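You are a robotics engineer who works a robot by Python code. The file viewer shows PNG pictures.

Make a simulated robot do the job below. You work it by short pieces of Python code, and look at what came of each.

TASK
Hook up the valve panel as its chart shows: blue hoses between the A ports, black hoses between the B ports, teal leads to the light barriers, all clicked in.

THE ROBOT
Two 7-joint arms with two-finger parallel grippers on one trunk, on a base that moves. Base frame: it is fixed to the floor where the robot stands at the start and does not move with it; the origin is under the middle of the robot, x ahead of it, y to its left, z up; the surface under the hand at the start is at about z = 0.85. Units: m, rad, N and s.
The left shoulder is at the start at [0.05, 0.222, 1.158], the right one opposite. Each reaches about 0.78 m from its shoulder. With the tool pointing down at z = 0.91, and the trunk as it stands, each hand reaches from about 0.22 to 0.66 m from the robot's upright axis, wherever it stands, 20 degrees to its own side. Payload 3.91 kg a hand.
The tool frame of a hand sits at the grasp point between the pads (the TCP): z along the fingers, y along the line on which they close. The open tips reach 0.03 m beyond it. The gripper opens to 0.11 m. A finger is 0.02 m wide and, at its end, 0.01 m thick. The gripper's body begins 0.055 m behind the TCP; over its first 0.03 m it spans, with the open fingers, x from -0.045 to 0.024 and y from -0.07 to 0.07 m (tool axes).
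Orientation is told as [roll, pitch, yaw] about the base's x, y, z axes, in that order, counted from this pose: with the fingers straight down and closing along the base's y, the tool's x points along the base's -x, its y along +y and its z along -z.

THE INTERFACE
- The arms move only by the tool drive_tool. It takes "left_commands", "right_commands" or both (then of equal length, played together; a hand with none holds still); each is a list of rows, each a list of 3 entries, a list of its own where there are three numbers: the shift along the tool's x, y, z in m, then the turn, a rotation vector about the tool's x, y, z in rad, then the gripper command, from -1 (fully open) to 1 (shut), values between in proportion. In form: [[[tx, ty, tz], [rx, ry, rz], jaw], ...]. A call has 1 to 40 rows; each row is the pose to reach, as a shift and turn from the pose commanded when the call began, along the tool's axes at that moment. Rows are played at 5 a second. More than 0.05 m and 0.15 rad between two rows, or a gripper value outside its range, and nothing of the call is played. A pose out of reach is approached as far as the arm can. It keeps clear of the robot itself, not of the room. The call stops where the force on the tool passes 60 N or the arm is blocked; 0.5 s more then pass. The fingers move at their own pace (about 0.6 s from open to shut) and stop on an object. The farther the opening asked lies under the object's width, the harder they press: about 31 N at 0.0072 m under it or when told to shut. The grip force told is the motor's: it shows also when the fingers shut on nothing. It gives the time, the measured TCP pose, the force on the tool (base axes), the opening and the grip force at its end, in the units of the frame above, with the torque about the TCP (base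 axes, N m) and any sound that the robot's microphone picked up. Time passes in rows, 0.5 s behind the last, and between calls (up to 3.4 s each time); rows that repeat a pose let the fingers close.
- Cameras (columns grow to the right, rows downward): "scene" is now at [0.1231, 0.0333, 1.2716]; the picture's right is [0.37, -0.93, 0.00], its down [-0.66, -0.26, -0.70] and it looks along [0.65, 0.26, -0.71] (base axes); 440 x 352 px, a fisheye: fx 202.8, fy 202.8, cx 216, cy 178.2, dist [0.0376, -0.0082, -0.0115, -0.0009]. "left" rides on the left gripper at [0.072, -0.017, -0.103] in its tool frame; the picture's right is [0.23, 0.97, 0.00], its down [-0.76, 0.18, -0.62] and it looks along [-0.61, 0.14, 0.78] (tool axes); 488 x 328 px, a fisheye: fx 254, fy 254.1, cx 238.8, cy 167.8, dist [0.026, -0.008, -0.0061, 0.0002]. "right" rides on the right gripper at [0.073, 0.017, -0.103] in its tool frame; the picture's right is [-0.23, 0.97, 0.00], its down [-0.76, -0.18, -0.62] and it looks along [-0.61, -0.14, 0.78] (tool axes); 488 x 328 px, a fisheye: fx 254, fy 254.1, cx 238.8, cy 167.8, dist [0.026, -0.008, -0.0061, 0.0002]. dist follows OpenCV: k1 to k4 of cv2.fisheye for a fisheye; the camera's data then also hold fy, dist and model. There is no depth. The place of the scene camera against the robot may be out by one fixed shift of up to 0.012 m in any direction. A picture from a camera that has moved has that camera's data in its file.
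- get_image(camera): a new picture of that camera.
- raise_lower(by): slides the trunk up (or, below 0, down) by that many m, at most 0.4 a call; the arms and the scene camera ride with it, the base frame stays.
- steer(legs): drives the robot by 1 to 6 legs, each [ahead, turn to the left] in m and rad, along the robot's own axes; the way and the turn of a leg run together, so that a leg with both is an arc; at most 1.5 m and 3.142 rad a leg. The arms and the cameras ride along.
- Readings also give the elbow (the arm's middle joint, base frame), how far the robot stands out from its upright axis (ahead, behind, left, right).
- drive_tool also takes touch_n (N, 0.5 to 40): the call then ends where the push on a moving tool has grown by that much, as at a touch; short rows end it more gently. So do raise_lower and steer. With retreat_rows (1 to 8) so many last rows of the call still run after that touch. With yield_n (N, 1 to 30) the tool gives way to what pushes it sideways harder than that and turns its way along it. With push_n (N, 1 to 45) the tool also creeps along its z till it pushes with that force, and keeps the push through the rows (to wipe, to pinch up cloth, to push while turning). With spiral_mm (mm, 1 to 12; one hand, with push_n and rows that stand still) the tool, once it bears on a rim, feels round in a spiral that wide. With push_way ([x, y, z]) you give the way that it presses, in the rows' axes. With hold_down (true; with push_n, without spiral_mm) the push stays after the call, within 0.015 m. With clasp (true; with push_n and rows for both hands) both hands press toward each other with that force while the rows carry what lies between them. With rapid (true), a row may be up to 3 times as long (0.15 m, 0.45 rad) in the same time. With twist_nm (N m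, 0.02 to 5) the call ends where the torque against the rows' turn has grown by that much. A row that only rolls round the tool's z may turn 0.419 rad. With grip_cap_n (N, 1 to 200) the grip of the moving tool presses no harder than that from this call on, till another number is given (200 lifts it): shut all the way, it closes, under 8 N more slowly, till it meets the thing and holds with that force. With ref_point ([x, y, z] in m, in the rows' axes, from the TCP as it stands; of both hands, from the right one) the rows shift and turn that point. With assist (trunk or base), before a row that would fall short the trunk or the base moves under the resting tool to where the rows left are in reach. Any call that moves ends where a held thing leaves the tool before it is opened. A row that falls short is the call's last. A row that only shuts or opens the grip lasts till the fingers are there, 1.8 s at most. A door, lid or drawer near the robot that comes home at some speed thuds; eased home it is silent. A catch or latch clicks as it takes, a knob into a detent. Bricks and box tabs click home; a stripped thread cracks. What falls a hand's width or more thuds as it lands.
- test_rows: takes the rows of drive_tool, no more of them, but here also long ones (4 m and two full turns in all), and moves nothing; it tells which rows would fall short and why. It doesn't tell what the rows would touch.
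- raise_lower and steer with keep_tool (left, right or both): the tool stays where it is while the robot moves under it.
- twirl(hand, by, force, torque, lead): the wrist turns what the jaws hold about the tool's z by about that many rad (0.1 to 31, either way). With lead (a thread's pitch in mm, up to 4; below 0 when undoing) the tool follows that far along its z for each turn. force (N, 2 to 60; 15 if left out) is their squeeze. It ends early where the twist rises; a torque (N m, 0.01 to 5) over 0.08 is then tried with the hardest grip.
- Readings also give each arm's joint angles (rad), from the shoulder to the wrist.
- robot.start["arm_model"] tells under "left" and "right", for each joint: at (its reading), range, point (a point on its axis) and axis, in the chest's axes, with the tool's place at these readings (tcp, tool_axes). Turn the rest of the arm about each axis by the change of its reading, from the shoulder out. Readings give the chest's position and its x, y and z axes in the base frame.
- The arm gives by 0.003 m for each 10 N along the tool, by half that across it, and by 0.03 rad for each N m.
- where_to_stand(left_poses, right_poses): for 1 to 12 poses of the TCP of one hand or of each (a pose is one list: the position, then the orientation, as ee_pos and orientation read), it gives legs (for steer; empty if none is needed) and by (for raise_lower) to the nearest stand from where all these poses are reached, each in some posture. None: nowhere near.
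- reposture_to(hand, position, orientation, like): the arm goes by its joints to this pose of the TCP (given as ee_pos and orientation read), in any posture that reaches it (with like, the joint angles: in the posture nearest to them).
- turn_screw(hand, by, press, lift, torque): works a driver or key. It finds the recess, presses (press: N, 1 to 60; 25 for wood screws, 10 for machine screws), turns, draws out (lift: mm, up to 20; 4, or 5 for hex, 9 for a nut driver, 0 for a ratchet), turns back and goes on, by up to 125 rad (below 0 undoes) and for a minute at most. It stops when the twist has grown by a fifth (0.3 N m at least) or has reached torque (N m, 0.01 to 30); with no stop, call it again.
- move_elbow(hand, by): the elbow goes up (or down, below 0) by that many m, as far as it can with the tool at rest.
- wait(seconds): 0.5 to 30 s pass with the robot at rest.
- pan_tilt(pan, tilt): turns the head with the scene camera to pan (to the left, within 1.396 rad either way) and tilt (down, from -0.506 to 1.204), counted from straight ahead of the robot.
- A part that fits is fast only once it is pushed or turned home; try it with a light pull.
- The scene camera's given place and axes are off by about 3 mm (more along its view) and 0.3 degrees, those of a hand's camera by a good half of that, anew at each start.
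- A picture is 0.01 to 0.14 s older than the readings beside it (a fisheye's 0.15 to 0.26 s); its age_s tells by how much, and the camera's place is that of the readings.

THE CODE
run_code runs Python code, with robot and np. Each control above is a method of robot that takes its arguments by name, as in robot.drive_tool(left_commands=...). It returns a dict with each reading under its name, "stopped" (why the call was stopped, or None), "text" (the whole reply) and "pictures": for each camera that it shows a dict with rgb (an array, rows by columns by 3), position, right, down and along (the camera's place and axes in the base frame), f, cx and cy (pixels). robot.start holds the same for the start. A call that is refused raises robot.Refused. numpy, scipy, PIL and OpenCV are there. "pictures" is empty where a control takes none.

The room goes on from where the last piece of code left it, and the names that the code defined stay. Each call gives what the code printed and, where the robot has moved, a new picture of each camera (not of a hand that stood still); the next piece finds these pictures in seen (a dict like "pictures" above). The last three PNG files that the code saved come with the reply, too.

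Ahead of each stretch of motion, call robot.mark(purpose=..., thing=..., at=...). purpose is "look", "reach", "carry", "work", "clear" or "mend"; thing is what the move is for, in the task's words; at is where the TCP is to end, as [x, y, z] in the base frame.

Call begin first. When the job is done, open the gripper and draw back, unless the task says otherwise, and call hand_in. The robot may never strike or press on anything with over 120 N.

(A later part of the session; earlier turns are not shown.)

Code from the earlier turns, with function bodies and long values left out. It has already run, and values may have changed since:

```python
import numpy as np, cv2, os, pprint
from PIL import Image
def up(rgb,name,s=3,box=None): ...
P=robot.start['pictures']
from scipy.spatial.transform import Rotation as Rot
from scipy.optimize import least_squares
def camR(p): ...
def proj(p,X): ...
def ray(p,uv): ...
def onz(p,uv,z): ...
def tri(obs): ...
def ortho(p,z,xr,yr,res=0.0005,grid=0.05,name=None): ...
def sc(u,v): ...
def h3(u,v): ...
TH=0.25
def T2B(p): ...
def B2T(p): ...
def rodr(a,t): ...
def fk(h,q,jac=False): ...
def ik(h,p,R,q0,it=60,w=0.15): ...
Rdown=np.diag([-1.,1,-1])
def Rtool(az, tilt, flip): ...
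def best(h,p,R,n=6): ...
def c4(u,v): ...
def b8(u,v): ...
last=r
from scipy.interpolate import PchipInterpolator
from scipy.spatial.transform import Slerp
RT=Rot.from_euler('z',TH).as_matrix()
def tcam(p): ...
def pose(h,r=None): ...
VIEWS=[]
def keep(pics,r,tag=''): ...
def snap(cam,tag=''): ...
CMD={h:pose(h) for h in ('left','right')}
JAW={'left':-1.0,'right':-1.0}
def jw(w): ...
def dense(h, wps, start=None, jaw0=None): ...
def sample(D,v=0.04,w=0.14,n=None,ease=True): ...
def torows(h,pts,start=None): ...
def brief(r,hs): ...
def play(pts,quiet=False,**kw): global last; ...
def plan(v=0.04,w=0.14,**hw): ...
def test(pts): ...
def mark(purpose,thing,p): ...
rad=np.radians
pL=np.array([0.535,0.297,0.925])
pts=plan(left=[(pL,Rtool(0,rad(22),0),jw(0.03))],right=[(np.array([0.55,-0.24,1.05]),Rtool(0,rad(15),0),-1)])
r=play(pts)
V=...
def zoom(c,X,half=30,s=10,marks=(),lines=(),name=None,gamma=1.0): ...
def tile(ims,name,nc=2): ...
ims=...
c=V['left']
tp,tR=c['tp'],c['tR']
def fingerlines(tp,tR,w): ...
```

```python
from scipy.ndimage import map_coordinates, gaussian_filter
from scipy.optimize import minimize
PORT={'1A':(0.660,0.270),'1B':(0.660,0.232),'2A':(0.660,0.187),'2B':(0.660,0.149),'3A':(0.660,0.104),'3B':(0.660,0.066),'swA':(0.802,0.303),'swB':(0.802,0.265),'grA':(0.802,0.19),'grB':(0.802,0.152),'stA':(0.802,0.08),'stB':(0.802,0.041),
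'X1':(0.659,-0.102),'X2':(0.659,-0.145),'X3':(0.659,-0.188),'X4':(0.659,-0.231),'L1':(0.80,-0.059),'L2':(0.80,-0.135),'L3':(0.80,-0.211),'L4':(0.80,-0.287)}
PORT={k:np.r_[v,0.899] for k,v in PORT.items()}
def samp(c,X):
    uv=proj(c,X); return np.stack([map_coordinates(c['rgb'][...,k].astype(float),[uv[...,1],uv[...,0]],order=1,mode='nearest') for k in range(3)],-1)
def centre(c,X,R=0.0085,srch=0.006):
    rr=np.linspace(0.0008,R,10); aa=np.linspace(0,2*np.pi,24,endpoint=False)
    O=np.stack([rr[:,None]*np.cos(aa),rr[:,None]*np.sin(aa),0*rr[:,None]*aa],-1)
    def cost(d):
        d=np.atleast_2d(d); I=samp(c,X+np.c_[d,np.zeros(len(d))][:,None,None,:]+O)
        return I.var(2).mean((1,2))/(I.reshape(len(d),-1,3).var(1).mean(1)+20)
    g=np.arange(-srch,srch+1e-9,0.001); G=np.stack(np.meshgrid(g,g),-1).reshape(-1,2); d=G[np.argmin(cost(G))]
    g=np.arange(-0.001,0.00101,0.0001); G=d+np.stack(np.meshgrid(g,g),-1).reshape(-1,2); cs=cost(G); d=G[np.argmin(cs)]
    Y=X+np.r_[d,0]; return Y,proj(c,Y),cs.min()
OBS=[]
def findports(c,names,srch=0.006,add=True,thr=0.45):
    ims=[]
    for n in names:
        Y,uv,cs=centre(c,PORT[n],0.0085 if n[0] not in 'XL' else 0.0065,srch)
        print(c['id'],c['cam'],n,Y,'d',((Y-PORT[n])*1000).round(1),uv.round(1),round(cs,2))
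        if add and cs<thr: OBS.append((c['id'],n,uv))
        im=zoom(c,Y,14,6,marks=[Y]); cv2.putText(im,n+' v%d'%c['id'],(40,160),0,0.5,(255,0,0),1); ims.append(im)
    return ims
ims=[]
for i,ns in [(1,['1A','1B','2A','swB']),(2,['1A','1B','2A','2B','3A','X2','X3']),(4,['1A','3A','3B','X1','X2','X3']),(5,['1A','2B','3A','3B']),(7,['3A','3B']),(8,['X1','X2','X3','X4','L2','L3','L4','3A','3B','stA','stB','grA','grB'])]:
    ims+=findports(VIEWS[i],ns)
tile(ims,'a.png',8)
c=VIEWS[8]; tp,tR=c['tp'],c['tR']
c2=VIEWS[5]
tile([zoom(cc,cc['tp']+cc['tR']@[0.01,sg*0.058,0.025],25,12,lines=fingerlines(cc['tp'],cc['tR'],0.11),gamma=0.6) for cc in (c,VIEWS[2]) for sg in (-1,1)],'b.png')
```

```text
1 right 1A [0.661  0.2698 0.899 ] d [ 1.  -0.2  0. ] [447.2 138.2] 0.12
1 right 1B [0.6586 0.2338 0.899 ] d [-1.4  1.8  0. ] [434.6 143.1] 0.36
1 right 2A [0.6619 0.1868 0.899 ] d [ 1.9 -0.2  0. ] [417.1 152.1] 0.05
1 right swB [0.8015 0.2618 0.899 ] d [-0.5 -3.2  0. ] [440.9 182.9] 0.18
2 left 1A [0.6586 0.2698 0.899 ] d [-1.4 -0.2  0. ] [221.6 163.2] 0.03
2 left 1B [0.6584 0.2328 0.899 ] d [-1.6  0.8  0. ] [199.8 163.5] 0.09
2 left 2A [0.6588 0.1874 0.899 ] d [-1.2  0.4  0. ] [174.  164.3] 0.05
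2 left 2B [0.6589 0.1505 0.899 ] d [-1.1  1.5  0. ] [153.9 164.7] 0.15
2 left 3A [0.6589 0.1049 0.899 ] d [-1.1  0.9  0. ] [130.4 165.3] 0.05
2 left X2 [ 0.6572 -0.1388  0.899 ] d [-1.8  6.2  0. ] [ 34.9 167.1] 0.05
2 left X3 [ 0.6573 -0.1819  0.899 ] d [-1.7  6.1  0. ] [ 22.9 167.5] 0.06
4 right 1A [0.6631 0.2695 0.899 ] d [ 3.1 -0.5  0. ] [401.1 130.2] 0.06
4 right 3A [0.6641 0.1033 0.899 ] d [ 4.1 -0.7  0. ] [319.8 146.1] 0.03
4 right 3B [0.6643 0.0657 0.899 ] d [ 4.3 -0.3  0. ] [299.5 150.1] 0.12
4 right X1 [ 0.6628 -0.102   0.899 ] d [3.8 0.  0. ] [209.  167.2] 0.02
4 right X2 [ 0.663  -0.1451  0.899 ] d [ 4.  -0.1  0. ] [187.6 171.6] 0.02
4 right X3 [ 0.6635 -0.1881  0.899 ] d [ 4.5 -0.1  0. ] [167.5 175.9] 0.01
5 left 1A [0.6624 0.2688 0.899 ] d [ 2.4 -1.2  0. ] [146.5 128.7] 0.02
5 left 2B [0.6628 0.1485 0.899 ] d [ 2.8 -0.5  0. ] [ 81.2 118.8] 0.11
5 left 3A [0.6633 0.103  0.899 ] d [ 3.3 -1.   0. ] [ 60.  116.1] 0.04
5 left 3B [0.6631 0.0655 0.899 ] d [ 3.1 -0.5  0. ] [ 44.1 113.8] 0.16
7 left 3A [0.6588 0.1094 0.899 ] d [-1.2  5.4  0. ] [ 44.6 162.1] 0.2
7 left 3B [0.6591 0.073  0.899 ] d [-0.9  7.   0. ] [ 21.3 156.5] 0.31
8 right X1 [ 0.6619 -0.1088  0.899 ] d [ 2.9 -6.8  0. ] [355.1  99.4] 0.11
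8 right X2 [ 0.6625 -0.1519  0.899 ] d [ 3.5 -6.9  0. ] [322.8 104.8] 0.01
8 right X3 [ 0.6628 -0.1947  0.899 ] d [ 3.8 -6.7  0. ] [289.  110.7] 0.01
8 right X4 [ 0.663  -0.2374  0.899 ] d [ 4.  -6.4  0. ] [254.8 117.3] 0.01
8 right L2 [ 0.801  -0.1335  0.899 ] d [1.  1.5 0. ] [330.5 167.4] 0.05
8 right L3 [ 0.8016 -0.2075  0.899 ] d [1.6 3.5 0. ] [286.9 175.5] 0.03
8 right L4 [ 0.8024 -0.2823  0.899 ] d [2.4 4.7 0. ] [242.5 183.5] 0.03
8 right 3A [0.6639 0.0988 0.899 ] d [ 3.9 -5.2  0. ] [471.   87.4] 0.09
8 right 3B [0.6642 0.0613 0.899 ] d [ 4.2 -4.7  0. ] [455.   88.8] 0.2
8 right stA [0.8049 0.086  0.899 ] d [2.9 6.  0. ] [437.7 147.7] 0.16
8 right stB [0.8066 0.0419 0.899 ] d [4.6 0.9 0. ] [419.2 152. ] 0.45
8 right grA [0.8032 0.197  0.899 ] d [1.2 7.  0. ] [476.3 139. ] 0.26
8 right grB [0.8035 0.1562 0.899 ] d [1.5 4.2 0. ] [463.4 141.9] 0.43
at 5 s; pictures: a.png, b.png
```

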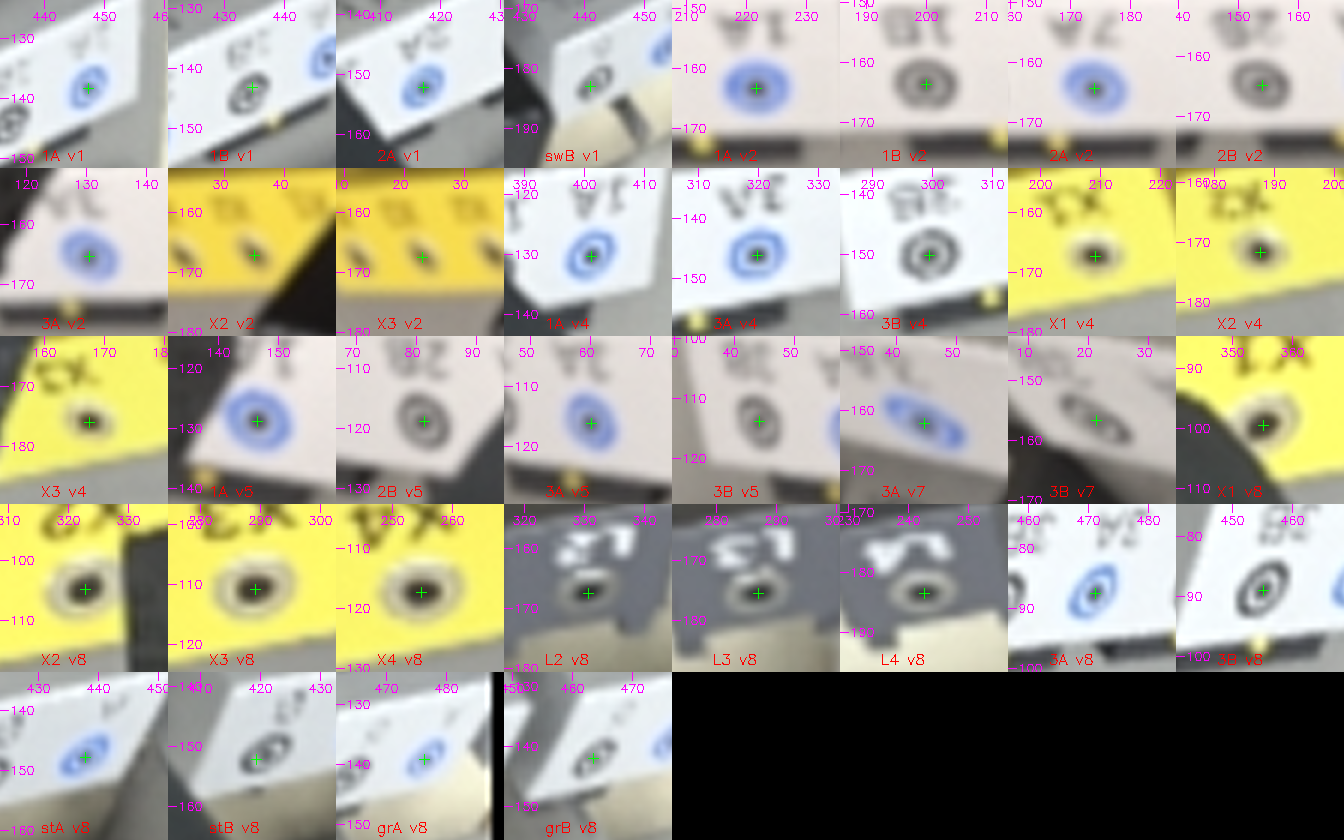

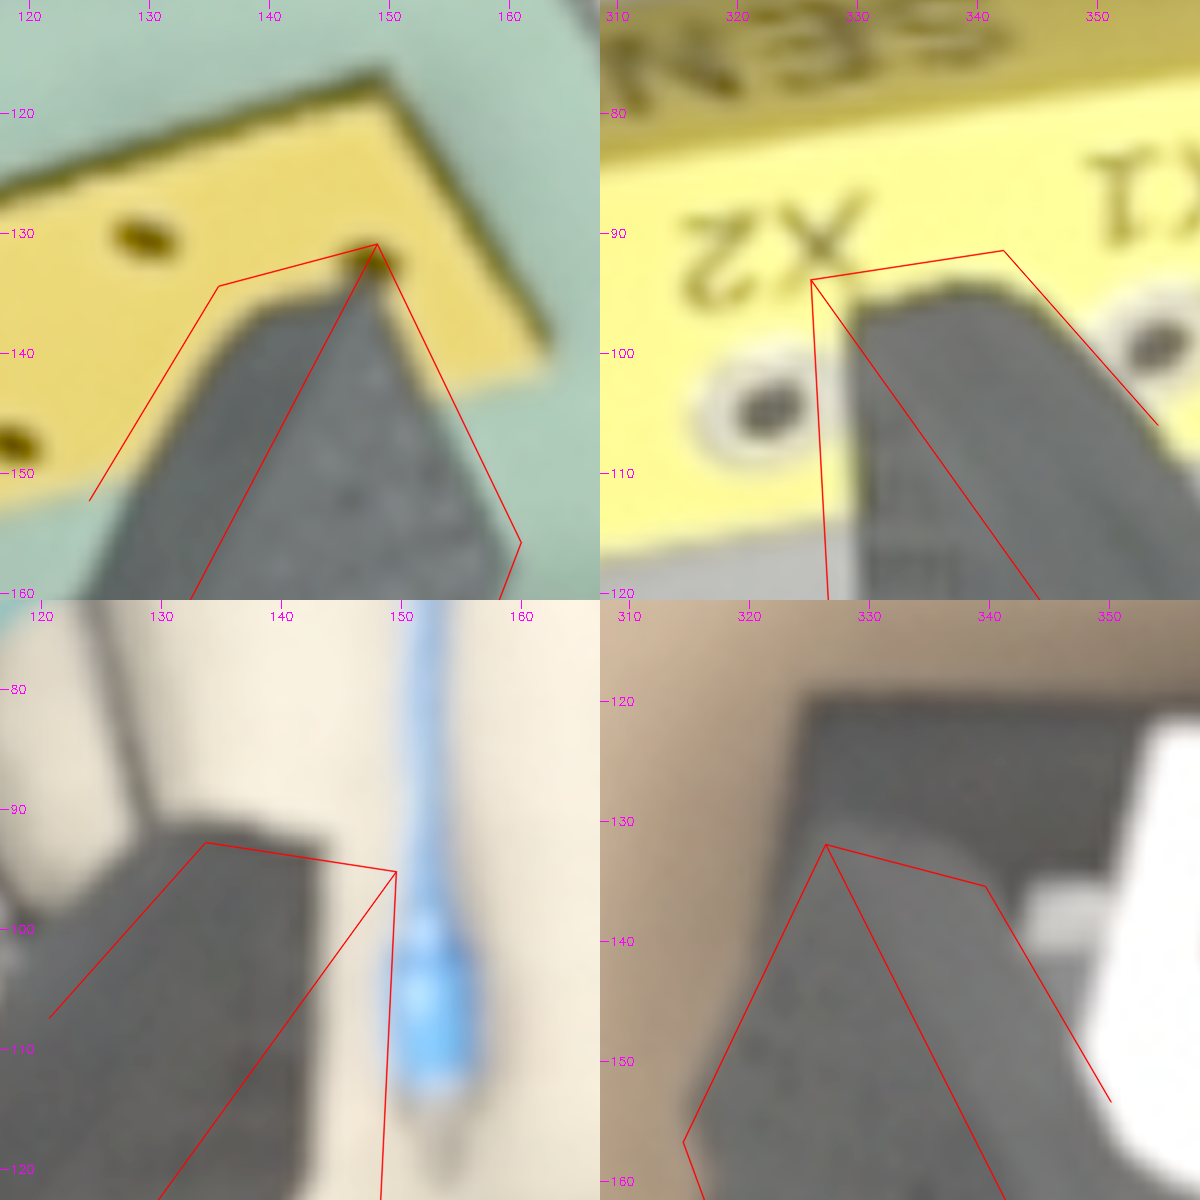

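```python
for cam in ('left','right'):
    old=V[cam]; s_=tcam(seen[cam]); print(cam,'old',old['position'],old['along'],old['age_s'],'seen',s_['position'],s_['along'])
    g=robot.get_image(camera=cam); print(g['text']); c=tcam(g['pictures'][cam]); print(c['position'],c['along'],c['age_s'])
    for n in (['3A','3B'] if cam=='left' else ['X2','X3','X4','3B']):
        print(n,[centre(cc,PORT[n],0.007,0.008)[0] for cc in (old,s_,c)])
    tp,tR=old['tp'],old['tR']; print(tR.T@(old['position']-tp),camR(old)@tR)
for i in (1,2,4,5):
    old=VIEWS[i]; tp,tR=old['tp'],old['tR']; print(i,tR.T@(old['position']-tp),(camR(old)@tR)[2])
```

```text
left old [0.4302 0.2817 0.9946] [ 0.8564  0.1384 -0.4974] 0.195 seen [0.4302 0.2817 0.9946] [ 0.8564  0.1384 -0.4974]
taken
[0.4302 0.2817 0.9946] [ 0.8564  0.1384 -0.4974] 0.195
3A [array([0.659 , 0.1092, 0.899 ]), array([0.659 , 0.1092, 0.899 ]), array([0.6591, 0.1092, 0.899 ])]
3B [array([0.652 , 0.0571, 0.899 ]), array([0.6523, 0.057 , 0.899 ]), array([0.6519, 0.0571, 0.899 ])]
[ 0.0711 -0.0171 -0.1013] [[ 0.2262  0.9741  0.0014]
 [-0.7622  0.1779 -0.6224]
 [-0.6065  0.1397  0.7827]]
right old [ 0.4523 -0.2237  1.1309] [ 0.7886 -0.1421 -0.5983] 0.177 seen [ 0.4523 -0.2237  1.1309] [ 0.7886 -0.1421 -0.5983]
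taken
[ 0.4523 -0.2237  1.1309] [ 0.7886 -0.1421 -0.5983] 0.177
X2 [array([ 0.6625, -0.1519,  0.899 ]), array([ 0.6625, -0.1519,  0.899 ]), array([ 0.6625, -0.1519,  0.899 ])]
X3 [array([ 0.6628, -0.1947,  0.899 ]), array([ 0.6628, -0.1947,  0.899 ]), array([ 0.6628, -0.1947,  0.899 ])]
X4 [array([ 0.6631, -0.2374,  0.899 ]), array([ 0.6631, -0.2374,  0.899 ]), array([ 0.6631, -0.2374,  0.899 ])]
3B [array([0.6643, 0.0614, 0.899 ]), array([0.6643, 0.0614, 0.899 ]), array([0.6644, 0.0614, 0.899 ])]
[ 0.0724  0.0179 -0.1041] [[-0.2265  0.974   0.0012]
 [-0.7615 -0.1763 -0.6237]
 [-0.6073 -0.1421  0.7816]]
1 [ 0.0731  0.0162 -0.1042] [-0.6083 -0.1417  0.781 ]
2 [ 0.0735 -0.0163 -0.1043] [-0.6075  0.1398  0.7819]
4 [ 0.0734  0.0166 -0.1043] [-0.6062 -0.1409  0.7828]
5 [ 0.0723 -0.0182 -0.1046] [-0.6076  0.1403  0.7817]
at 5 s; pictures: none, as the robot has not moved
```

```python
MP={'left':np.array([0.0725,-0.017,-0.1035]),'right':np.array([0.0728,0.017,-0.1037])}
def orth(M): u,s,v=np.linalg.svd(M); return u@v
MR={'left':orth(np.array([[0.2262,0.9741,0],[-0.7618,0.1769,-0.6231],[-0.607,0.1409,0.7821]])),'right':orth(np.array([[-0.2262,0.9741,0],[-0.7618,-0.1769,-0.6231],[-0.607,-0.1409,0.7821]]))}
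def toolof(c):
    c0=c.get('raw',c); R=camR(c0).T@MR[c['cam']]; return c0['position']-R@MP[c['cam']],R
CAL={'left':np.zeros(6),'right':np.zeros(6)}
def corr(c,cal=None,pre=None):
    c0=c.get('raw',c); h=c['cam']; x=(cal or CAL)[h]; tp,tR=toolof(c0)
    if pre is not None and c['id']<3:
        Rz=Rot.from_euler('z',pre[2]).as_matrix(); tp=Rz@tp+[pre[0],pre[1],0]; tR=Rz@tR
    q=dict(c0); q['raw']=c0; q['tp'],q['tR']=tp,tR; q['position']=tp+tR@(MP[h]+x[:3]); M=MR[h]@Rot.from_rotvec(x[3:]).as_matrix().T@tR.T
    q['right'],q['down'],q['along']=M; return q
FOBS=[('left',0.0299,-1,(211.6,103.8)),('left',0.0299,1,(265.6,115.3)),('left',0.11,-1,(143.8,92.5)),('left',0.11,1,(325.3,129.6)),('right',0.11,-1,(148.6,133.3)),('right',0.11,1,(329.2,95.6))]
def ba(show=True):
    global PRE
    names=sorted({o[1] for o in OBS})
    def unpack(x):
        return {'left':x[:6],'right':x[6:12]},x[12:15],x[15:18],{n:x[19+3*i:22+3*i] for i,n in enumerate(names)},x[18]
    def res(x,det=False):
        cal,pre,fo,Pp,z0=unpack(x); cs={i:corr(VIEWS[i],cal,pre) for i in {o[0] for o in OBS}}
        e=[]
        for i,n,uv in OBS:
            sg=0.25+254*0.0004/np.linalg.norm(Pp[n]-cs[i]['position']); e.append((proj(cs[i],Pp[n])-uv)/sg)
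        f=[]
        for h,w,sg,uv in FOBS:
            c=corr(VIEWS[7 if h=='left' else 8],cal); f.append((proj(c,c['tp']+c['tR']@(np.array([0.01+fo[0],sg*(w/2+fo[1]),0.03+fo[2]])))-uv)/0.6)
        if det: return np.array(e),np.array(f)
        return np.r_[np.ravel(e),np.ravel(f),x[:3]/0.002,x[3:6]/0.003,x[6:9]/0.002,x[9:12]/0.003,pre/0.006,fo/0.001,[(Pp[n][2]-z0)/(0.0005 if n[0] not in 'XL' else 0.001) for n in names]]
    x0=np.r_[CAL['left'],CAL['right'],np.zeros(6),0.895,np.concatenate([PORT[n] for n in names])]
    s=least_squares(res,x0,loss='soft_l1',x_scale=0.001); cal,PRE,fo,Pp,z0=unpack(s.x)
    CAL.update(cal); PORT.update(Pp)
    if show:
        e,f=res(s.x,True); print('cal',CAL,'pre',PRE,'finger',fo,'z0',z0); print('rms',np.sqrt((e**2).mean()),[(OBS[i][0],OBS[i][1],e[i].round(1).tolist()) for i in np.where(np.abs(e).max(1)>1.5)[0]],f.round(1).tolist())
        print({n:PORT[n].round(4).tolist() for n in names})
    return z0
OBS=[o for o in OBS if (o[0],o[1]) not in [(1,'1B'),(8,'X1'),(8,'stB'),(8,'grB'),(8,'grA'),(8,'stA'),(7,'3B')]]
z0=ba()
for i in (7,8): print(toolof(VIEWS[i])[0],Rot.from_matrix(toolof(VIEWS[i])[1]@CMD[VIEWS[i]['cam']][1].T).as_rotvec())
print(CMD['left'][0],CMD['right'][0])
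```

```text
cal {'left': array([ 0.0002,  0.0024, -0.0007, -0.0022, -0.005 ,  0.0001]), 'right': array([ 0.0009,  0.0007, -0.0001,  0.0029, -0.0023,  0.0023])} pre [ 0.0022 -0.0025  0.0014] finger [-0.0001  0.0012 -0.0003] z0 0.8950236120963333
rms 0.543730425715816 [(7, '3A', [-1.6, -2.5])] [[-0.5, 0.3], [-0.5, -0.2], [0.6, -0.1], [0.6, 0.2], [0.1, -0.2], [-0.0, -0.1]]
{'1A': [0.6672, 0.2704, 0.8951], '1B': [0.6672, 0.2326, 0.895], '2A': [0.668, 0.1863, 0.895], '2B': [0.6677, 0.1485, 0.895], '3A': [0.6679, 0.1033, 0.8952], '3B': [0.6677, 0.065, 0.8952], 'L2': [0.8077, -0.1326, 0.895], 'L3': [0.8083, -0.208, 0.895], 'L4': [0.8092, -0.2843, 0.895], 'X1': [0.6662, -0.1046, 0.895], 'X2': [0.6684, -0.1498, 0.8926], 'X3': [0.6686, -0.1938, 0.8928], 'X4': [0.6666, -0.2381, 0.895], 'swB': [0.8097, 0.262, 0.895]}
[0.5363 0.2984 0.9258] [-0.0061 -0.0014  0.0006]
[ 0.5495 -0.2408  1.0496] [-0.0022  0.0003  0.0001]
[0.535 0.297 0.925] [ 0.55 -0.24  1.05]
at 5 s; pictures: none, as the robot has not moved
```

```python
# plug frame: origin at the centre of the coloured body, axis toward the pin
BODY=[(-0.0095,0.00625),(0.0095,0.00625)]; BOOT=[(-0.0165,0.003),(-0.0095,0.0042)]; CAB=[(-0.026,0.0023),(-0.0165,0.0023)]; NUT=[(0.0095,0.0058),(0.0175,0.0058)]; PIN=[(0.0175,0.0024),(0.027,0.0024)]
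def dirv(az,el): return np.array([np.cos(az)*np.cos(el),np.sin(az)*np.cos(el),np.sin(el)])
AA=np.linspace(0,2*np.pi,25)
def circ(o,d,s,r):
    a=np.cross(d,[0.3,0.5,0.81]); a/=np.linalg.norm(a); b=np.cross(d,a)
    return o+s*d+r*(np.cos(AA)[:,None]*a+np.sin(AA)[:,None]*b)
def pluglines(o,d): return [circ(o,d,s,r) for s,r in BODY+[NUT[1],PIN[1],BOOT[0]]]
def score(rgb,col):
    f=rgb.astype(float); R,G,B=f[...,0],f[...,1],f[...,2]
    if col=='blue': return np.clip(((B-R)/(B+R+20)+0.08)/0.45,0,1)
    if col=='teal': return np.clip((((G+B)/2-R)/((G+B)/2+R+20)+0.04)/0.33,0,1)
    g=f.mean(-1); return np.clip((175-g)/110,0,1)
def fitplug(views,o,az,col,el=0,free=(0,1,3)):
    Ds=[]
    for c in views:
        uv=proj(c,o); m=int(254*0.03/np.linalg.norm(o-c['position']))+3; u0,v0=int(uv[0])-m,int(uv[1])-m
        g=np.arange(2*m); U,W=np.meshgrid(g+u0,g+v0)
        S=score(cv2.remap(c['rgb'],U.astype(np.float32),W.astype(np.float32),cv2.INTER_NEAREST,borderMode=cv2.BORDER_REPLICATE),col); Ds.append((c,u0,v0,2*m,S))
    def rend(D,o,d,parts,grow=0):
        c,u0,v0,n,S=D; K=6; im=np.zeros((n*K,n*K),np.uint8)
        for part in parts:
            pts=proj(c,np.vstack([circ(o,d,s,r+grow) for s,r in part])); hull=cv2.convexHull((((pts-[u0,v0]+0.5)*K-0.5)*16).astype(np.int32))
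            cv2.fillConvexPoly(im,hull,255,cv2.LINE_8,4)
        return cv2.GaussianBlur(cv2.resize(im.astype(np.float32)/255,(n,n),interpolation=cv2.INTER_AREA),(0,0),0.9)
    x=np.r_[o,az,el]; sc_=np.array([0.001,0.001,0.001,0.05,0.05]); free=list(free)
    for it in range(2):
        Ws=[rend(D,x[:3],dirv(x[3],x[4]),[[(-0.023,0.004),(0.016,0.007)],BODY],0.003) for D in Ds]
        def res(y):
            z=x.copy(); z[free]+=y*sc_[free]
            return np.concatenate([(W*(rend(D,z[:3],dirv(z[3],z[4]),[BODY,BOOT,CAB])-D[4])).ravel() for D,W in zip(Ds,Ws)])
        def jac(y): return np.stack([(res(y+0.3*e)-res(y-0.3*e))/0.6 for e in np.eye(len(y))],1)
        s=least_squares(res,np.zeros(len(free)),jac,max_nfev=15); x[free]+=s.x*sc_[free]
    return x[:3],x[3],x[4],np.sqrt(2*s.cost/sum(W.sum() for W in Ws))
c7,c5,c2,c4_=corr(VIEWS[7]),corr(VIEWS[5]),corr(VIEWS[2],pre=PRE),corr(VIEWS[4])
ims=[]
for v in (0.299,0.265,0.23,0.206,0.157):
    o0=np.array([{0.299:0.568,0.265:0.558,0.23:0.554,0.206:0.584,0.157:0.574}[v],v,0.857])
    o,az,el,e=fitplug([c7,c5,c2],o0,0,'blue',free=(0,1,2,3)); print(o,az,e)
    for cc in (c7,c5,c2,c4_): print('   ',fitplug([cc],np.r_[o[:2],0.8565],az,'blue'))
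    ims.append(zoom(c7,o,28,8,lines=pluglines(o,dirv(az,el))))
tile(ims,'a.png',3)
```

```text
[0.5617 0.3009 0.8615] 0.0038762017875047395 0.13071052628040236
    (array([0.5658, 0.3017, 0.8565]), np.float64(0.004731914885718187), np.float64(0.0), np.float64(0.11108048315017675))
    (array([0.5655, 0.2992, 0.8565]), np.float64(0.00995798126982597), np.float64(0.0), np.float64(0.0815978148855263))
    (array([0.5661, 0.2993, 0.8565]), np.float64(0.008720848875968485), np.float64(0.0), np.float64(0.07385104685731693))
    (array([0.5648, 0.2994, 0.8565]), np.float64(0.008614652652583035), np.float64(0.0), np.float64(0.10710016781865019))
[0.5526 0.2684 0.861 ] -0.109334694808476 0.14599006993500563
    (array([0.5561, 0.2682, 0.8565]), np.float64(-0.10520318658533699), np.float64(0.0), np.float64(0.1146268781338376))
    (array([0.5557, 0.2657, 0.8565]), np.float64(-0.10806666317811264), np.float64(0.0), np.float64(0.08515008484622098))
    (array([0.5565, 0.2657, 0.8565]), np.float64(-0.09994205713348461), np.float64(0.0), np.float64(0.06767520265570226))
    (array([0.5549, 0.2662, 0.8565]), np.float64(-0.09576415337591075), np.float64(0.0), np.float64(0.10262555340571368))
[0.551  0.2326 0.8589] -0.12090279588032384 0.16545074677757346
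    (array([0.5528, 0.2322, 0.8565]), np.float64(-0.11389084862894515), np.float64(0.0), np.float64(0.12219705637312155))
    (array([0.552 , 0.2296, 0.8565]), np.float64(-0.11473454000896008), np.float64(0.0), np.float64(0.06855945424601327))
    (array([0.5525, 0.2299, 0.8565]), np.float64(-0.09457779712991674), np.float64(0.0), np.float64(0.10044998107894644))
    (array([0.5514, 0.2303, 0.8565]), np.float64(-0.0968738245174911), np.float64(0.0), np.float64(0.09803221685944329))
[0.5834 0.2074 0.8566] -0.018431797774747606 0.15243329071610018
    (array([0.5836, 0.2078, 0.8565]), np.float64(-0.015542648424886696), np.float64(0.0), np.float64(0.10630847136439746))
    (array([0.582 , 0.2057, 0.8565]), np.float64(-0.00632842003021138), np.float64(0.0), np.float64(0.0726197846818561))
    (array([0.5829, 0.2059, 0.8565]), np.float64(-0.017280795634240936), np.float64(0.0), np.float64(0.0653584319261299))
    (array([0.5821, 0.2067, 0.8565]), np.float64(-0.01393322130825281), np.float64(0.0), np.float64(0.10166099855914071))
[0.5748 0.1566 0.8558] -0.13966239676841416 0.13199572261291043
    (array([0.5746, 0.1574, 0.8565]), np.float64(-0.14298253915489095), np.float64(0.0), np.float64(0.09688154573835978))
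    (array([0.573 , 0.1556, 0.8565]), np.float64(-0.15255286106188476), np.float64(0.0), np.float64(0.06017998747501989))
    (array([0.5733, 0.1562, 0.8565]), np.float64(-0.15507359032987297), np.float64(0.0), np.float64(0.06276842243649115))
    (array([0.5728, 0.1571, 0.8565]), np.float64(-0.13223327670913979), np.float64(0.0), np.float64(0.09340734972764125))
at 5 s; pictures: a.png
```

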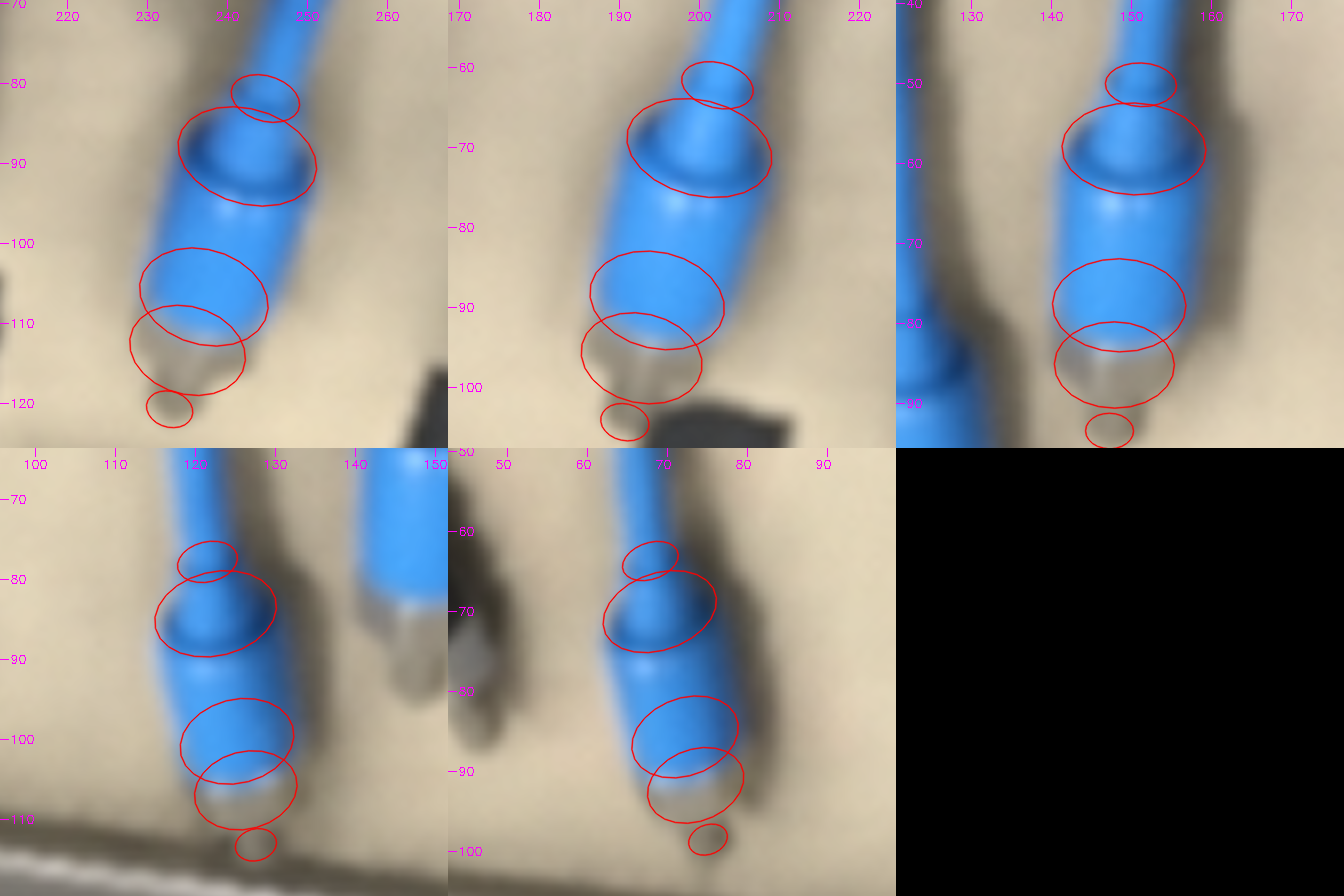

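```python
AL=rad(45)
GT=np.array([0.01,0,0.03])-0.0053*np.array([np.sin(AL),0,np.cos(AL)])   # point of the plug's axis between the pads
DT=np.array([-np.cos(AL),0,np.sin(AL)])
def grasp_pose(o,az,back=0.0015):
    R=Rtool(az,AL,0); return o-back*dirv(az,0)-R@GT,R
o=np.array([0.5652,0.2997,0.8565]); pg,Rg=grasp_pose(o,0.005)
mark("reach","first blue hose, first plug",pg)
pts=plan(v=0.02,left=[(pg+[-0.002,0,0.016],Rg,jw(0.023)),(pg,Rg,jw(0.023))]); test(pts)
r=play(pts)
c=corr(snap('left','at b1')); print(c['tp'],pg)
zoom(c,o,50,10,lines=pluglines(o,dirv(0,0))+fingerlines(c['tp'],c['tR'],0.0254),name='a.png',gamma=0.7)
zoom(snap('scene'),o,50,8,name='b.png');
```

```text
6 rows: every row is in reach
left p [0.5495 0.301  0.8804] dp [-0.1  1.4  0.9] dR [-0.001  0.    -0.001] F [-0.2 -0.1  0.2] w 0.0234 g 0.0 q [-1.06  1.89  0.39  2.24  0.19 -0.77  1.74]
t 6.7 chest [ 0.1261 -0.017   1.1585] stopped None ["left joints allow a turn about the tool's z of: [5.76, -1.222]"]
[0.5502 0.2999 0.8818] [0.5496 0.2996 0.8795]
at 7 s; pictures: scene, left, a.png, b.png
```

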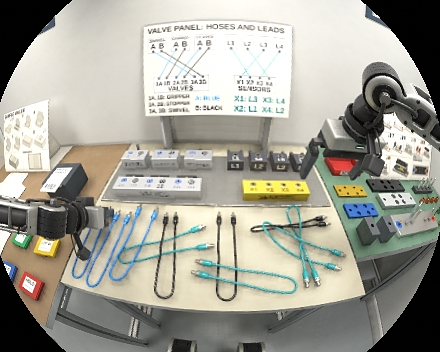

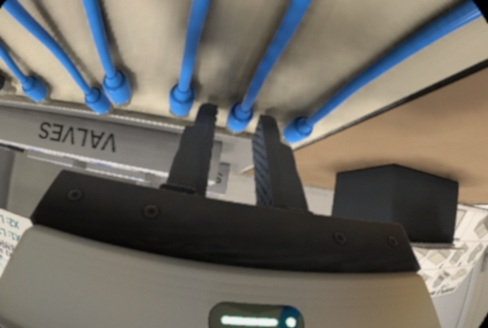

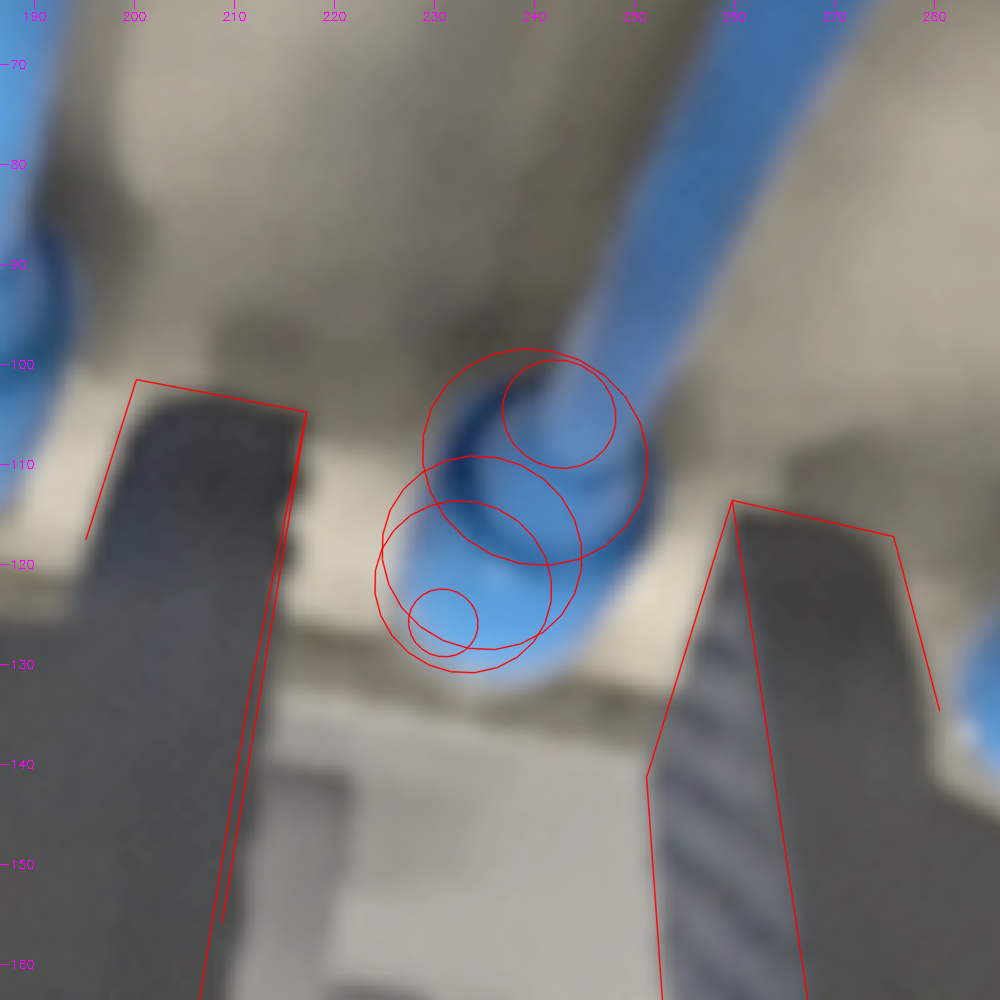

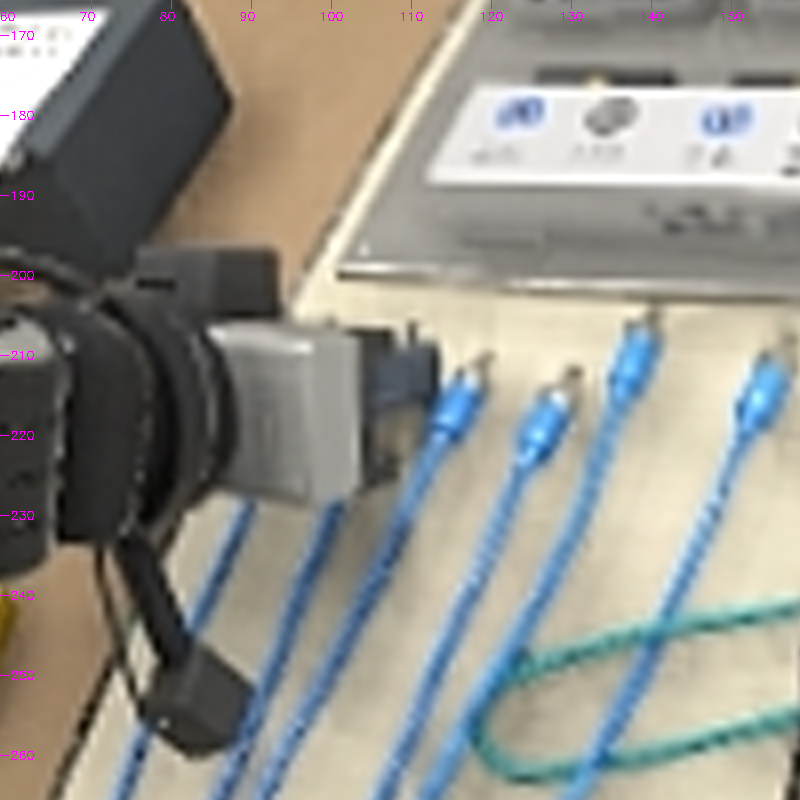

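```python
def rollz(R,a): return R@Rot.from_rotvec([0,0,a]).as_matrix()
def shut(h,dz=0.0):
    p,R=CMD[h]; p=p+[0,0,dz]
    return play({h:[(p,R,1.0)]*3})
r=shut('left',-0.0008)
c=corr(snap('left','held b1')); zoom(c,o,40,10,name='a.png',gamma=0.7); HELD0=c
PORT['grA']=np.array([0.8085,0.189,0.895])
TIP=GT+0.0285*DT
def ins_pose(n,az,h,tip=None):
    R=Rtool(az,np.pi/2-AL,1); return PORT[n]+[0,0,h]-R@(TIP if tip is None else tip),R
pi_,Ri=ins_pose('grA',0,0.014); pg,Rg=CMD['left']
wp=[(pg+[0.003,0,0.04],rollz(Rg,0.1),1),(np.array([0.61,0.28,0.985]),rollz(Rg,1.4),1),(pi_+[-0.03,0.01,0.03],rollz(Ri,-0.2),1),(pi_,Ri,1)]
pts=plan(left=wp); test(pts)
```

```text
left p [0.5493 0.299  0.8818] dp [-0.2 -0.6  3.1] dR [ 0.    -0.001  0.003] F [-0.6  0.7  1.6] w 0.0125 g 30.7 q [-1.02  1.92  0.34  2.24  0.18 -0.77  1.78]
t 7.7 chest [ 0.1274 -0.0166  1.1555] stopped None ["left joints allow a turn about the tool's z of: [5.76, -1.222]"]
25 rows: left hand would fall short: row 23, 24, 25 (row 23: joint 1, 2 at its end (1 is at the shoulder); short by 0.005 m and 0.035 rad; another posture of the arm reaches the last pose; with assist the robot looks for a place from which the rows are in reach)
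at 8 s; pictures: scene, left, a.png
```

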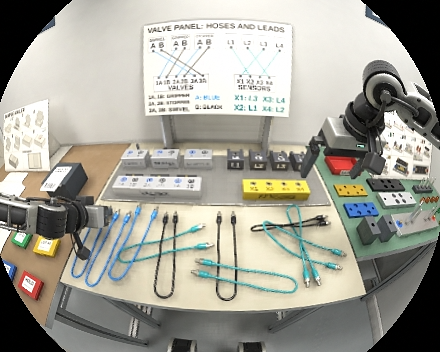

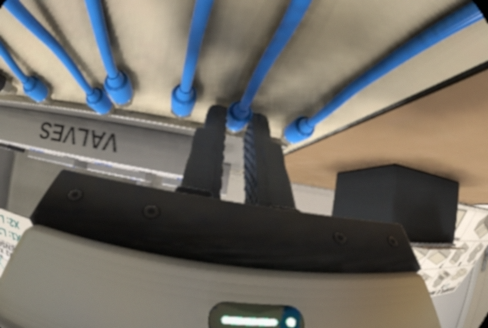

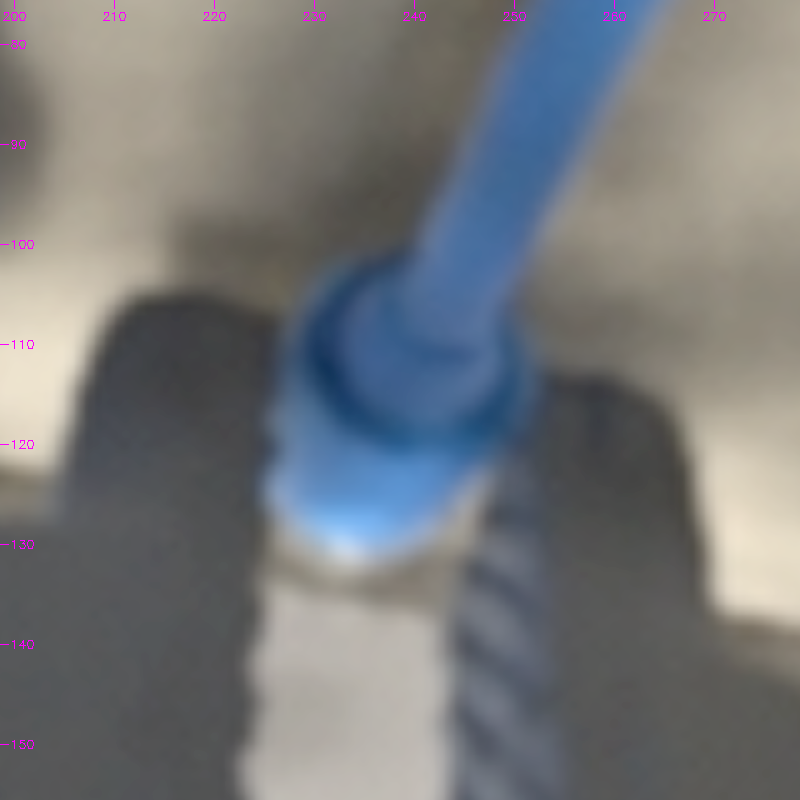

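```python
def chest(r=None):
    r=r or last; A=np.array(r['chest axes']).T; return B2T(r['chest position']),orth(RT.T@A)
def ikT(h,p,R,q0,**k):
    cp,cR=chest(); return ik(h,cR.T@(p-cp),cR.T@R,q0,**k)
def fkT(h,q):
    cp,cR=chest(); p,R,J,Pn=fk(h,q,True); return cR@p+cp,cR@R,Pn@cR.T+cp
q0=np.array(last['left_joint angles']); print(fkT('left',q0)[0],fkT('left',q0)[2][3],B2T(last['left_elbow']))
p1=pg+[0.005,0,0.09]; R1=rollz(Rg,0.3); q1,e,m=ikT('left',p1,R1,q0,w=0.02); print(q1,e,m)
for nm,(p2,R2) in {'mid':(np.array([0.62,0.28,1.0]),rollz(Rg,1.57)),'mid2':(np.array([0.58,0.29,1.0]),rollz(Rg,0.8)),'end':(pi_+[-0.04,0.01,0.05],Ri)}.items():
  for seed in ([0.6,0.9,-1.0,2,0.2,-1,0],[1.2,1.0,-1.6,2,0.2,-1,0],[1.8,1.1,-2.2,2,0.2,-1,0]):
    q2,e,m=ikT('left',p2,R2,seed,w=0.01); tr=np.array([fkT('left',q1+(q2-q1)*t)[0] for t in np.linspace(0,1,7)])
    ln=p1+(p2-p1)*np.linspace(0,1,7)[:,None]
    print(nm,q2.round(2),round(e,4),round(m,2),'elbow',fkT('left',q2)[2][3].round(3),'dev',(tr-ln)[3].round(3),'minz',tr[:,2].min().round(3))
```

```text
[0.5507 0.2993 0.8806] [0.2851 0.4812 1.1962] [0.2817 0.4807 1.1966]
[-0.4298  1.9705  0.0417  2.3497  0.5769 -0.7318  1.2579] 4.955942580684725e-16 0.16358461739779484
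mid [ 0.97  1.25 -0.97  2.15  0.82 -1.18 -0.63] 0.0 0.37 elbow [0.281 0.481 1.103] dev [-0.017  0.078 -0.001] minz 0.969
mid [ 1.5   1.3  -1.57  2.15  0.85 -1.06 -0.51] 0.0 0.37 elbow [0.283 0.485 1.149] dev [-0.023  0.078 -0.01 ] minz 0.969
mid [ 2.02  1.25 -2.15  2.15  0.87 -0.94 -0.38] 0.0 0.37 elbow [0.287 0.481 1.193] dev [-0.025  0.062 -0.025] minz 0.96
mid2 [ 0.68  1.36 -0.7   2.29  0.83 -1.17  0.16] 0.0 0.23 elbow [0.242 0.493 1.108] dev [-0.009  0.055  0.005] minz 0.969
mid2 [ 1.3   1.43 -1.37  2.29  0.84 -1.08  0.25] 0.0 0.23 elbow [0.244 0.496 1.143] dev [-0.017  0.067  0.001] minz 0.969
mid2 [ 1.89  1.42 -1.99  2.29  0.84 -1.01  0.32] 0.0 0.23 elbow [0.246 0.496 1.167] dev [-0.022  0.068 -0.008] minz 0.969
end [ 1.45  0.79 -1.47  1.63  0.85 -1.1  -2.15] 0.0 0.85 elbow [0.404 0.4   1.131] dev [-0.033  0.133 -0.052] minz 0.929
end [ 1.83  0.75 -2.    1.63  1.   -0.87 -1.95] 0.0 0.57 elbow [0.408 0.391 1.206] dev [-0.036  0.089 -0.078] minz 0.908
end [ 2.12  0.57 -2.47  1.63  1.12 -0.6  -1.73] 0.0 0.09 elbow [0.41  0.351 1.277] dev [-0.041  0.013 -0.105] minz 0.88
at 8 s; pictures: none, as the robot has not moved
```

```python
def eul(R): return list(map(float,Rot.from_matrix(RT@R@Rdown.T).as_euler('xyz')))
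def repost(h,p,R,like):
    global last
    r=robot.reposture_to(hand=h,position=list(map(float,T2B(p))),orientation=eul(R),like=list(map(float,like))); last=r; CMD[h]=(np.array(p),R); brief(r,[h]); return r
mark("carry","first blue hose, first plug to GRIPPER A",pi_)
r=play(plan(left=[(pg+[0.002,0,0.03],Rg,1),(p1,R1,1)]))
r=repost('left',np.array([0.62,0.27,1.0]),rollz(Rg,1.57),[1.5,1.3,-1.57,2.15,0.85,-1.06,-0.51])
pts=plan(left=[(pi_+[-0.03,0.01,0.03],rollz(Ri,-0.2),1),(pi_,Ri,1)]); test(pts)
```

```text
left p [0.5527 0.2991 0.9687] dp [-1.9 -0.6  0. ] dR [-0.001  0.001  0.   ] F [ 0.5 -0.1 -0.7] w 0.0125 g 30.9 q [-0.42  2.07 -0.01  2.35  0.51 -0.68  1.4 ]
t 9.0 chest [ 0.1261 -0.018   1.1565] stopped None ["left joints allow a turn about the tool's z of: [5.236, -2.094]"]
left p [0.62   0.2707 0.9998] dp [-0.   0.7 -0.2] dR [-0.003 -0.006  0.   ] F [ 0.6 -1.1  0. ] w 0.0125 g 31.2 q [ 1.37  1.27 -1.45  2.15  0.81 -1.09 -0.49]
t 13.3 chest [ 0.1262 -0.0175  1.1611] stopped None []
13 rows: every row is in reach
at 13 s; pictures: scene, left
```

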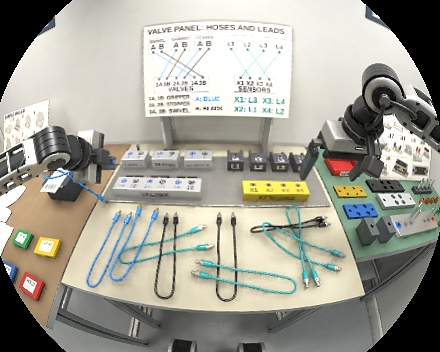

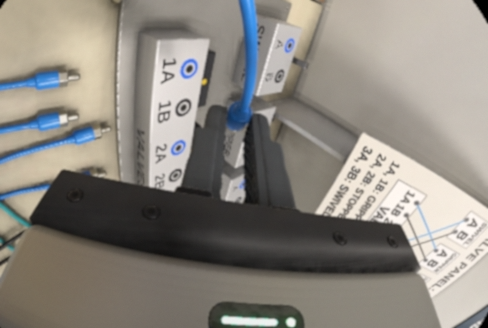

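```python
V.update(keep(seen,last,'mid b1'))
up(V['scene']['rgb'],'a.png',7,(0,110,180,260))
c=corr(V['left']); zoom(c,(240,115),40,10,name='b.png',gamma=0.7)
snap('right'); up(V['right']['rgb'],'c.png',5,(340,0,488,200))
```

```text
at 13 s; pictures: a.png, b.png, c.png
```

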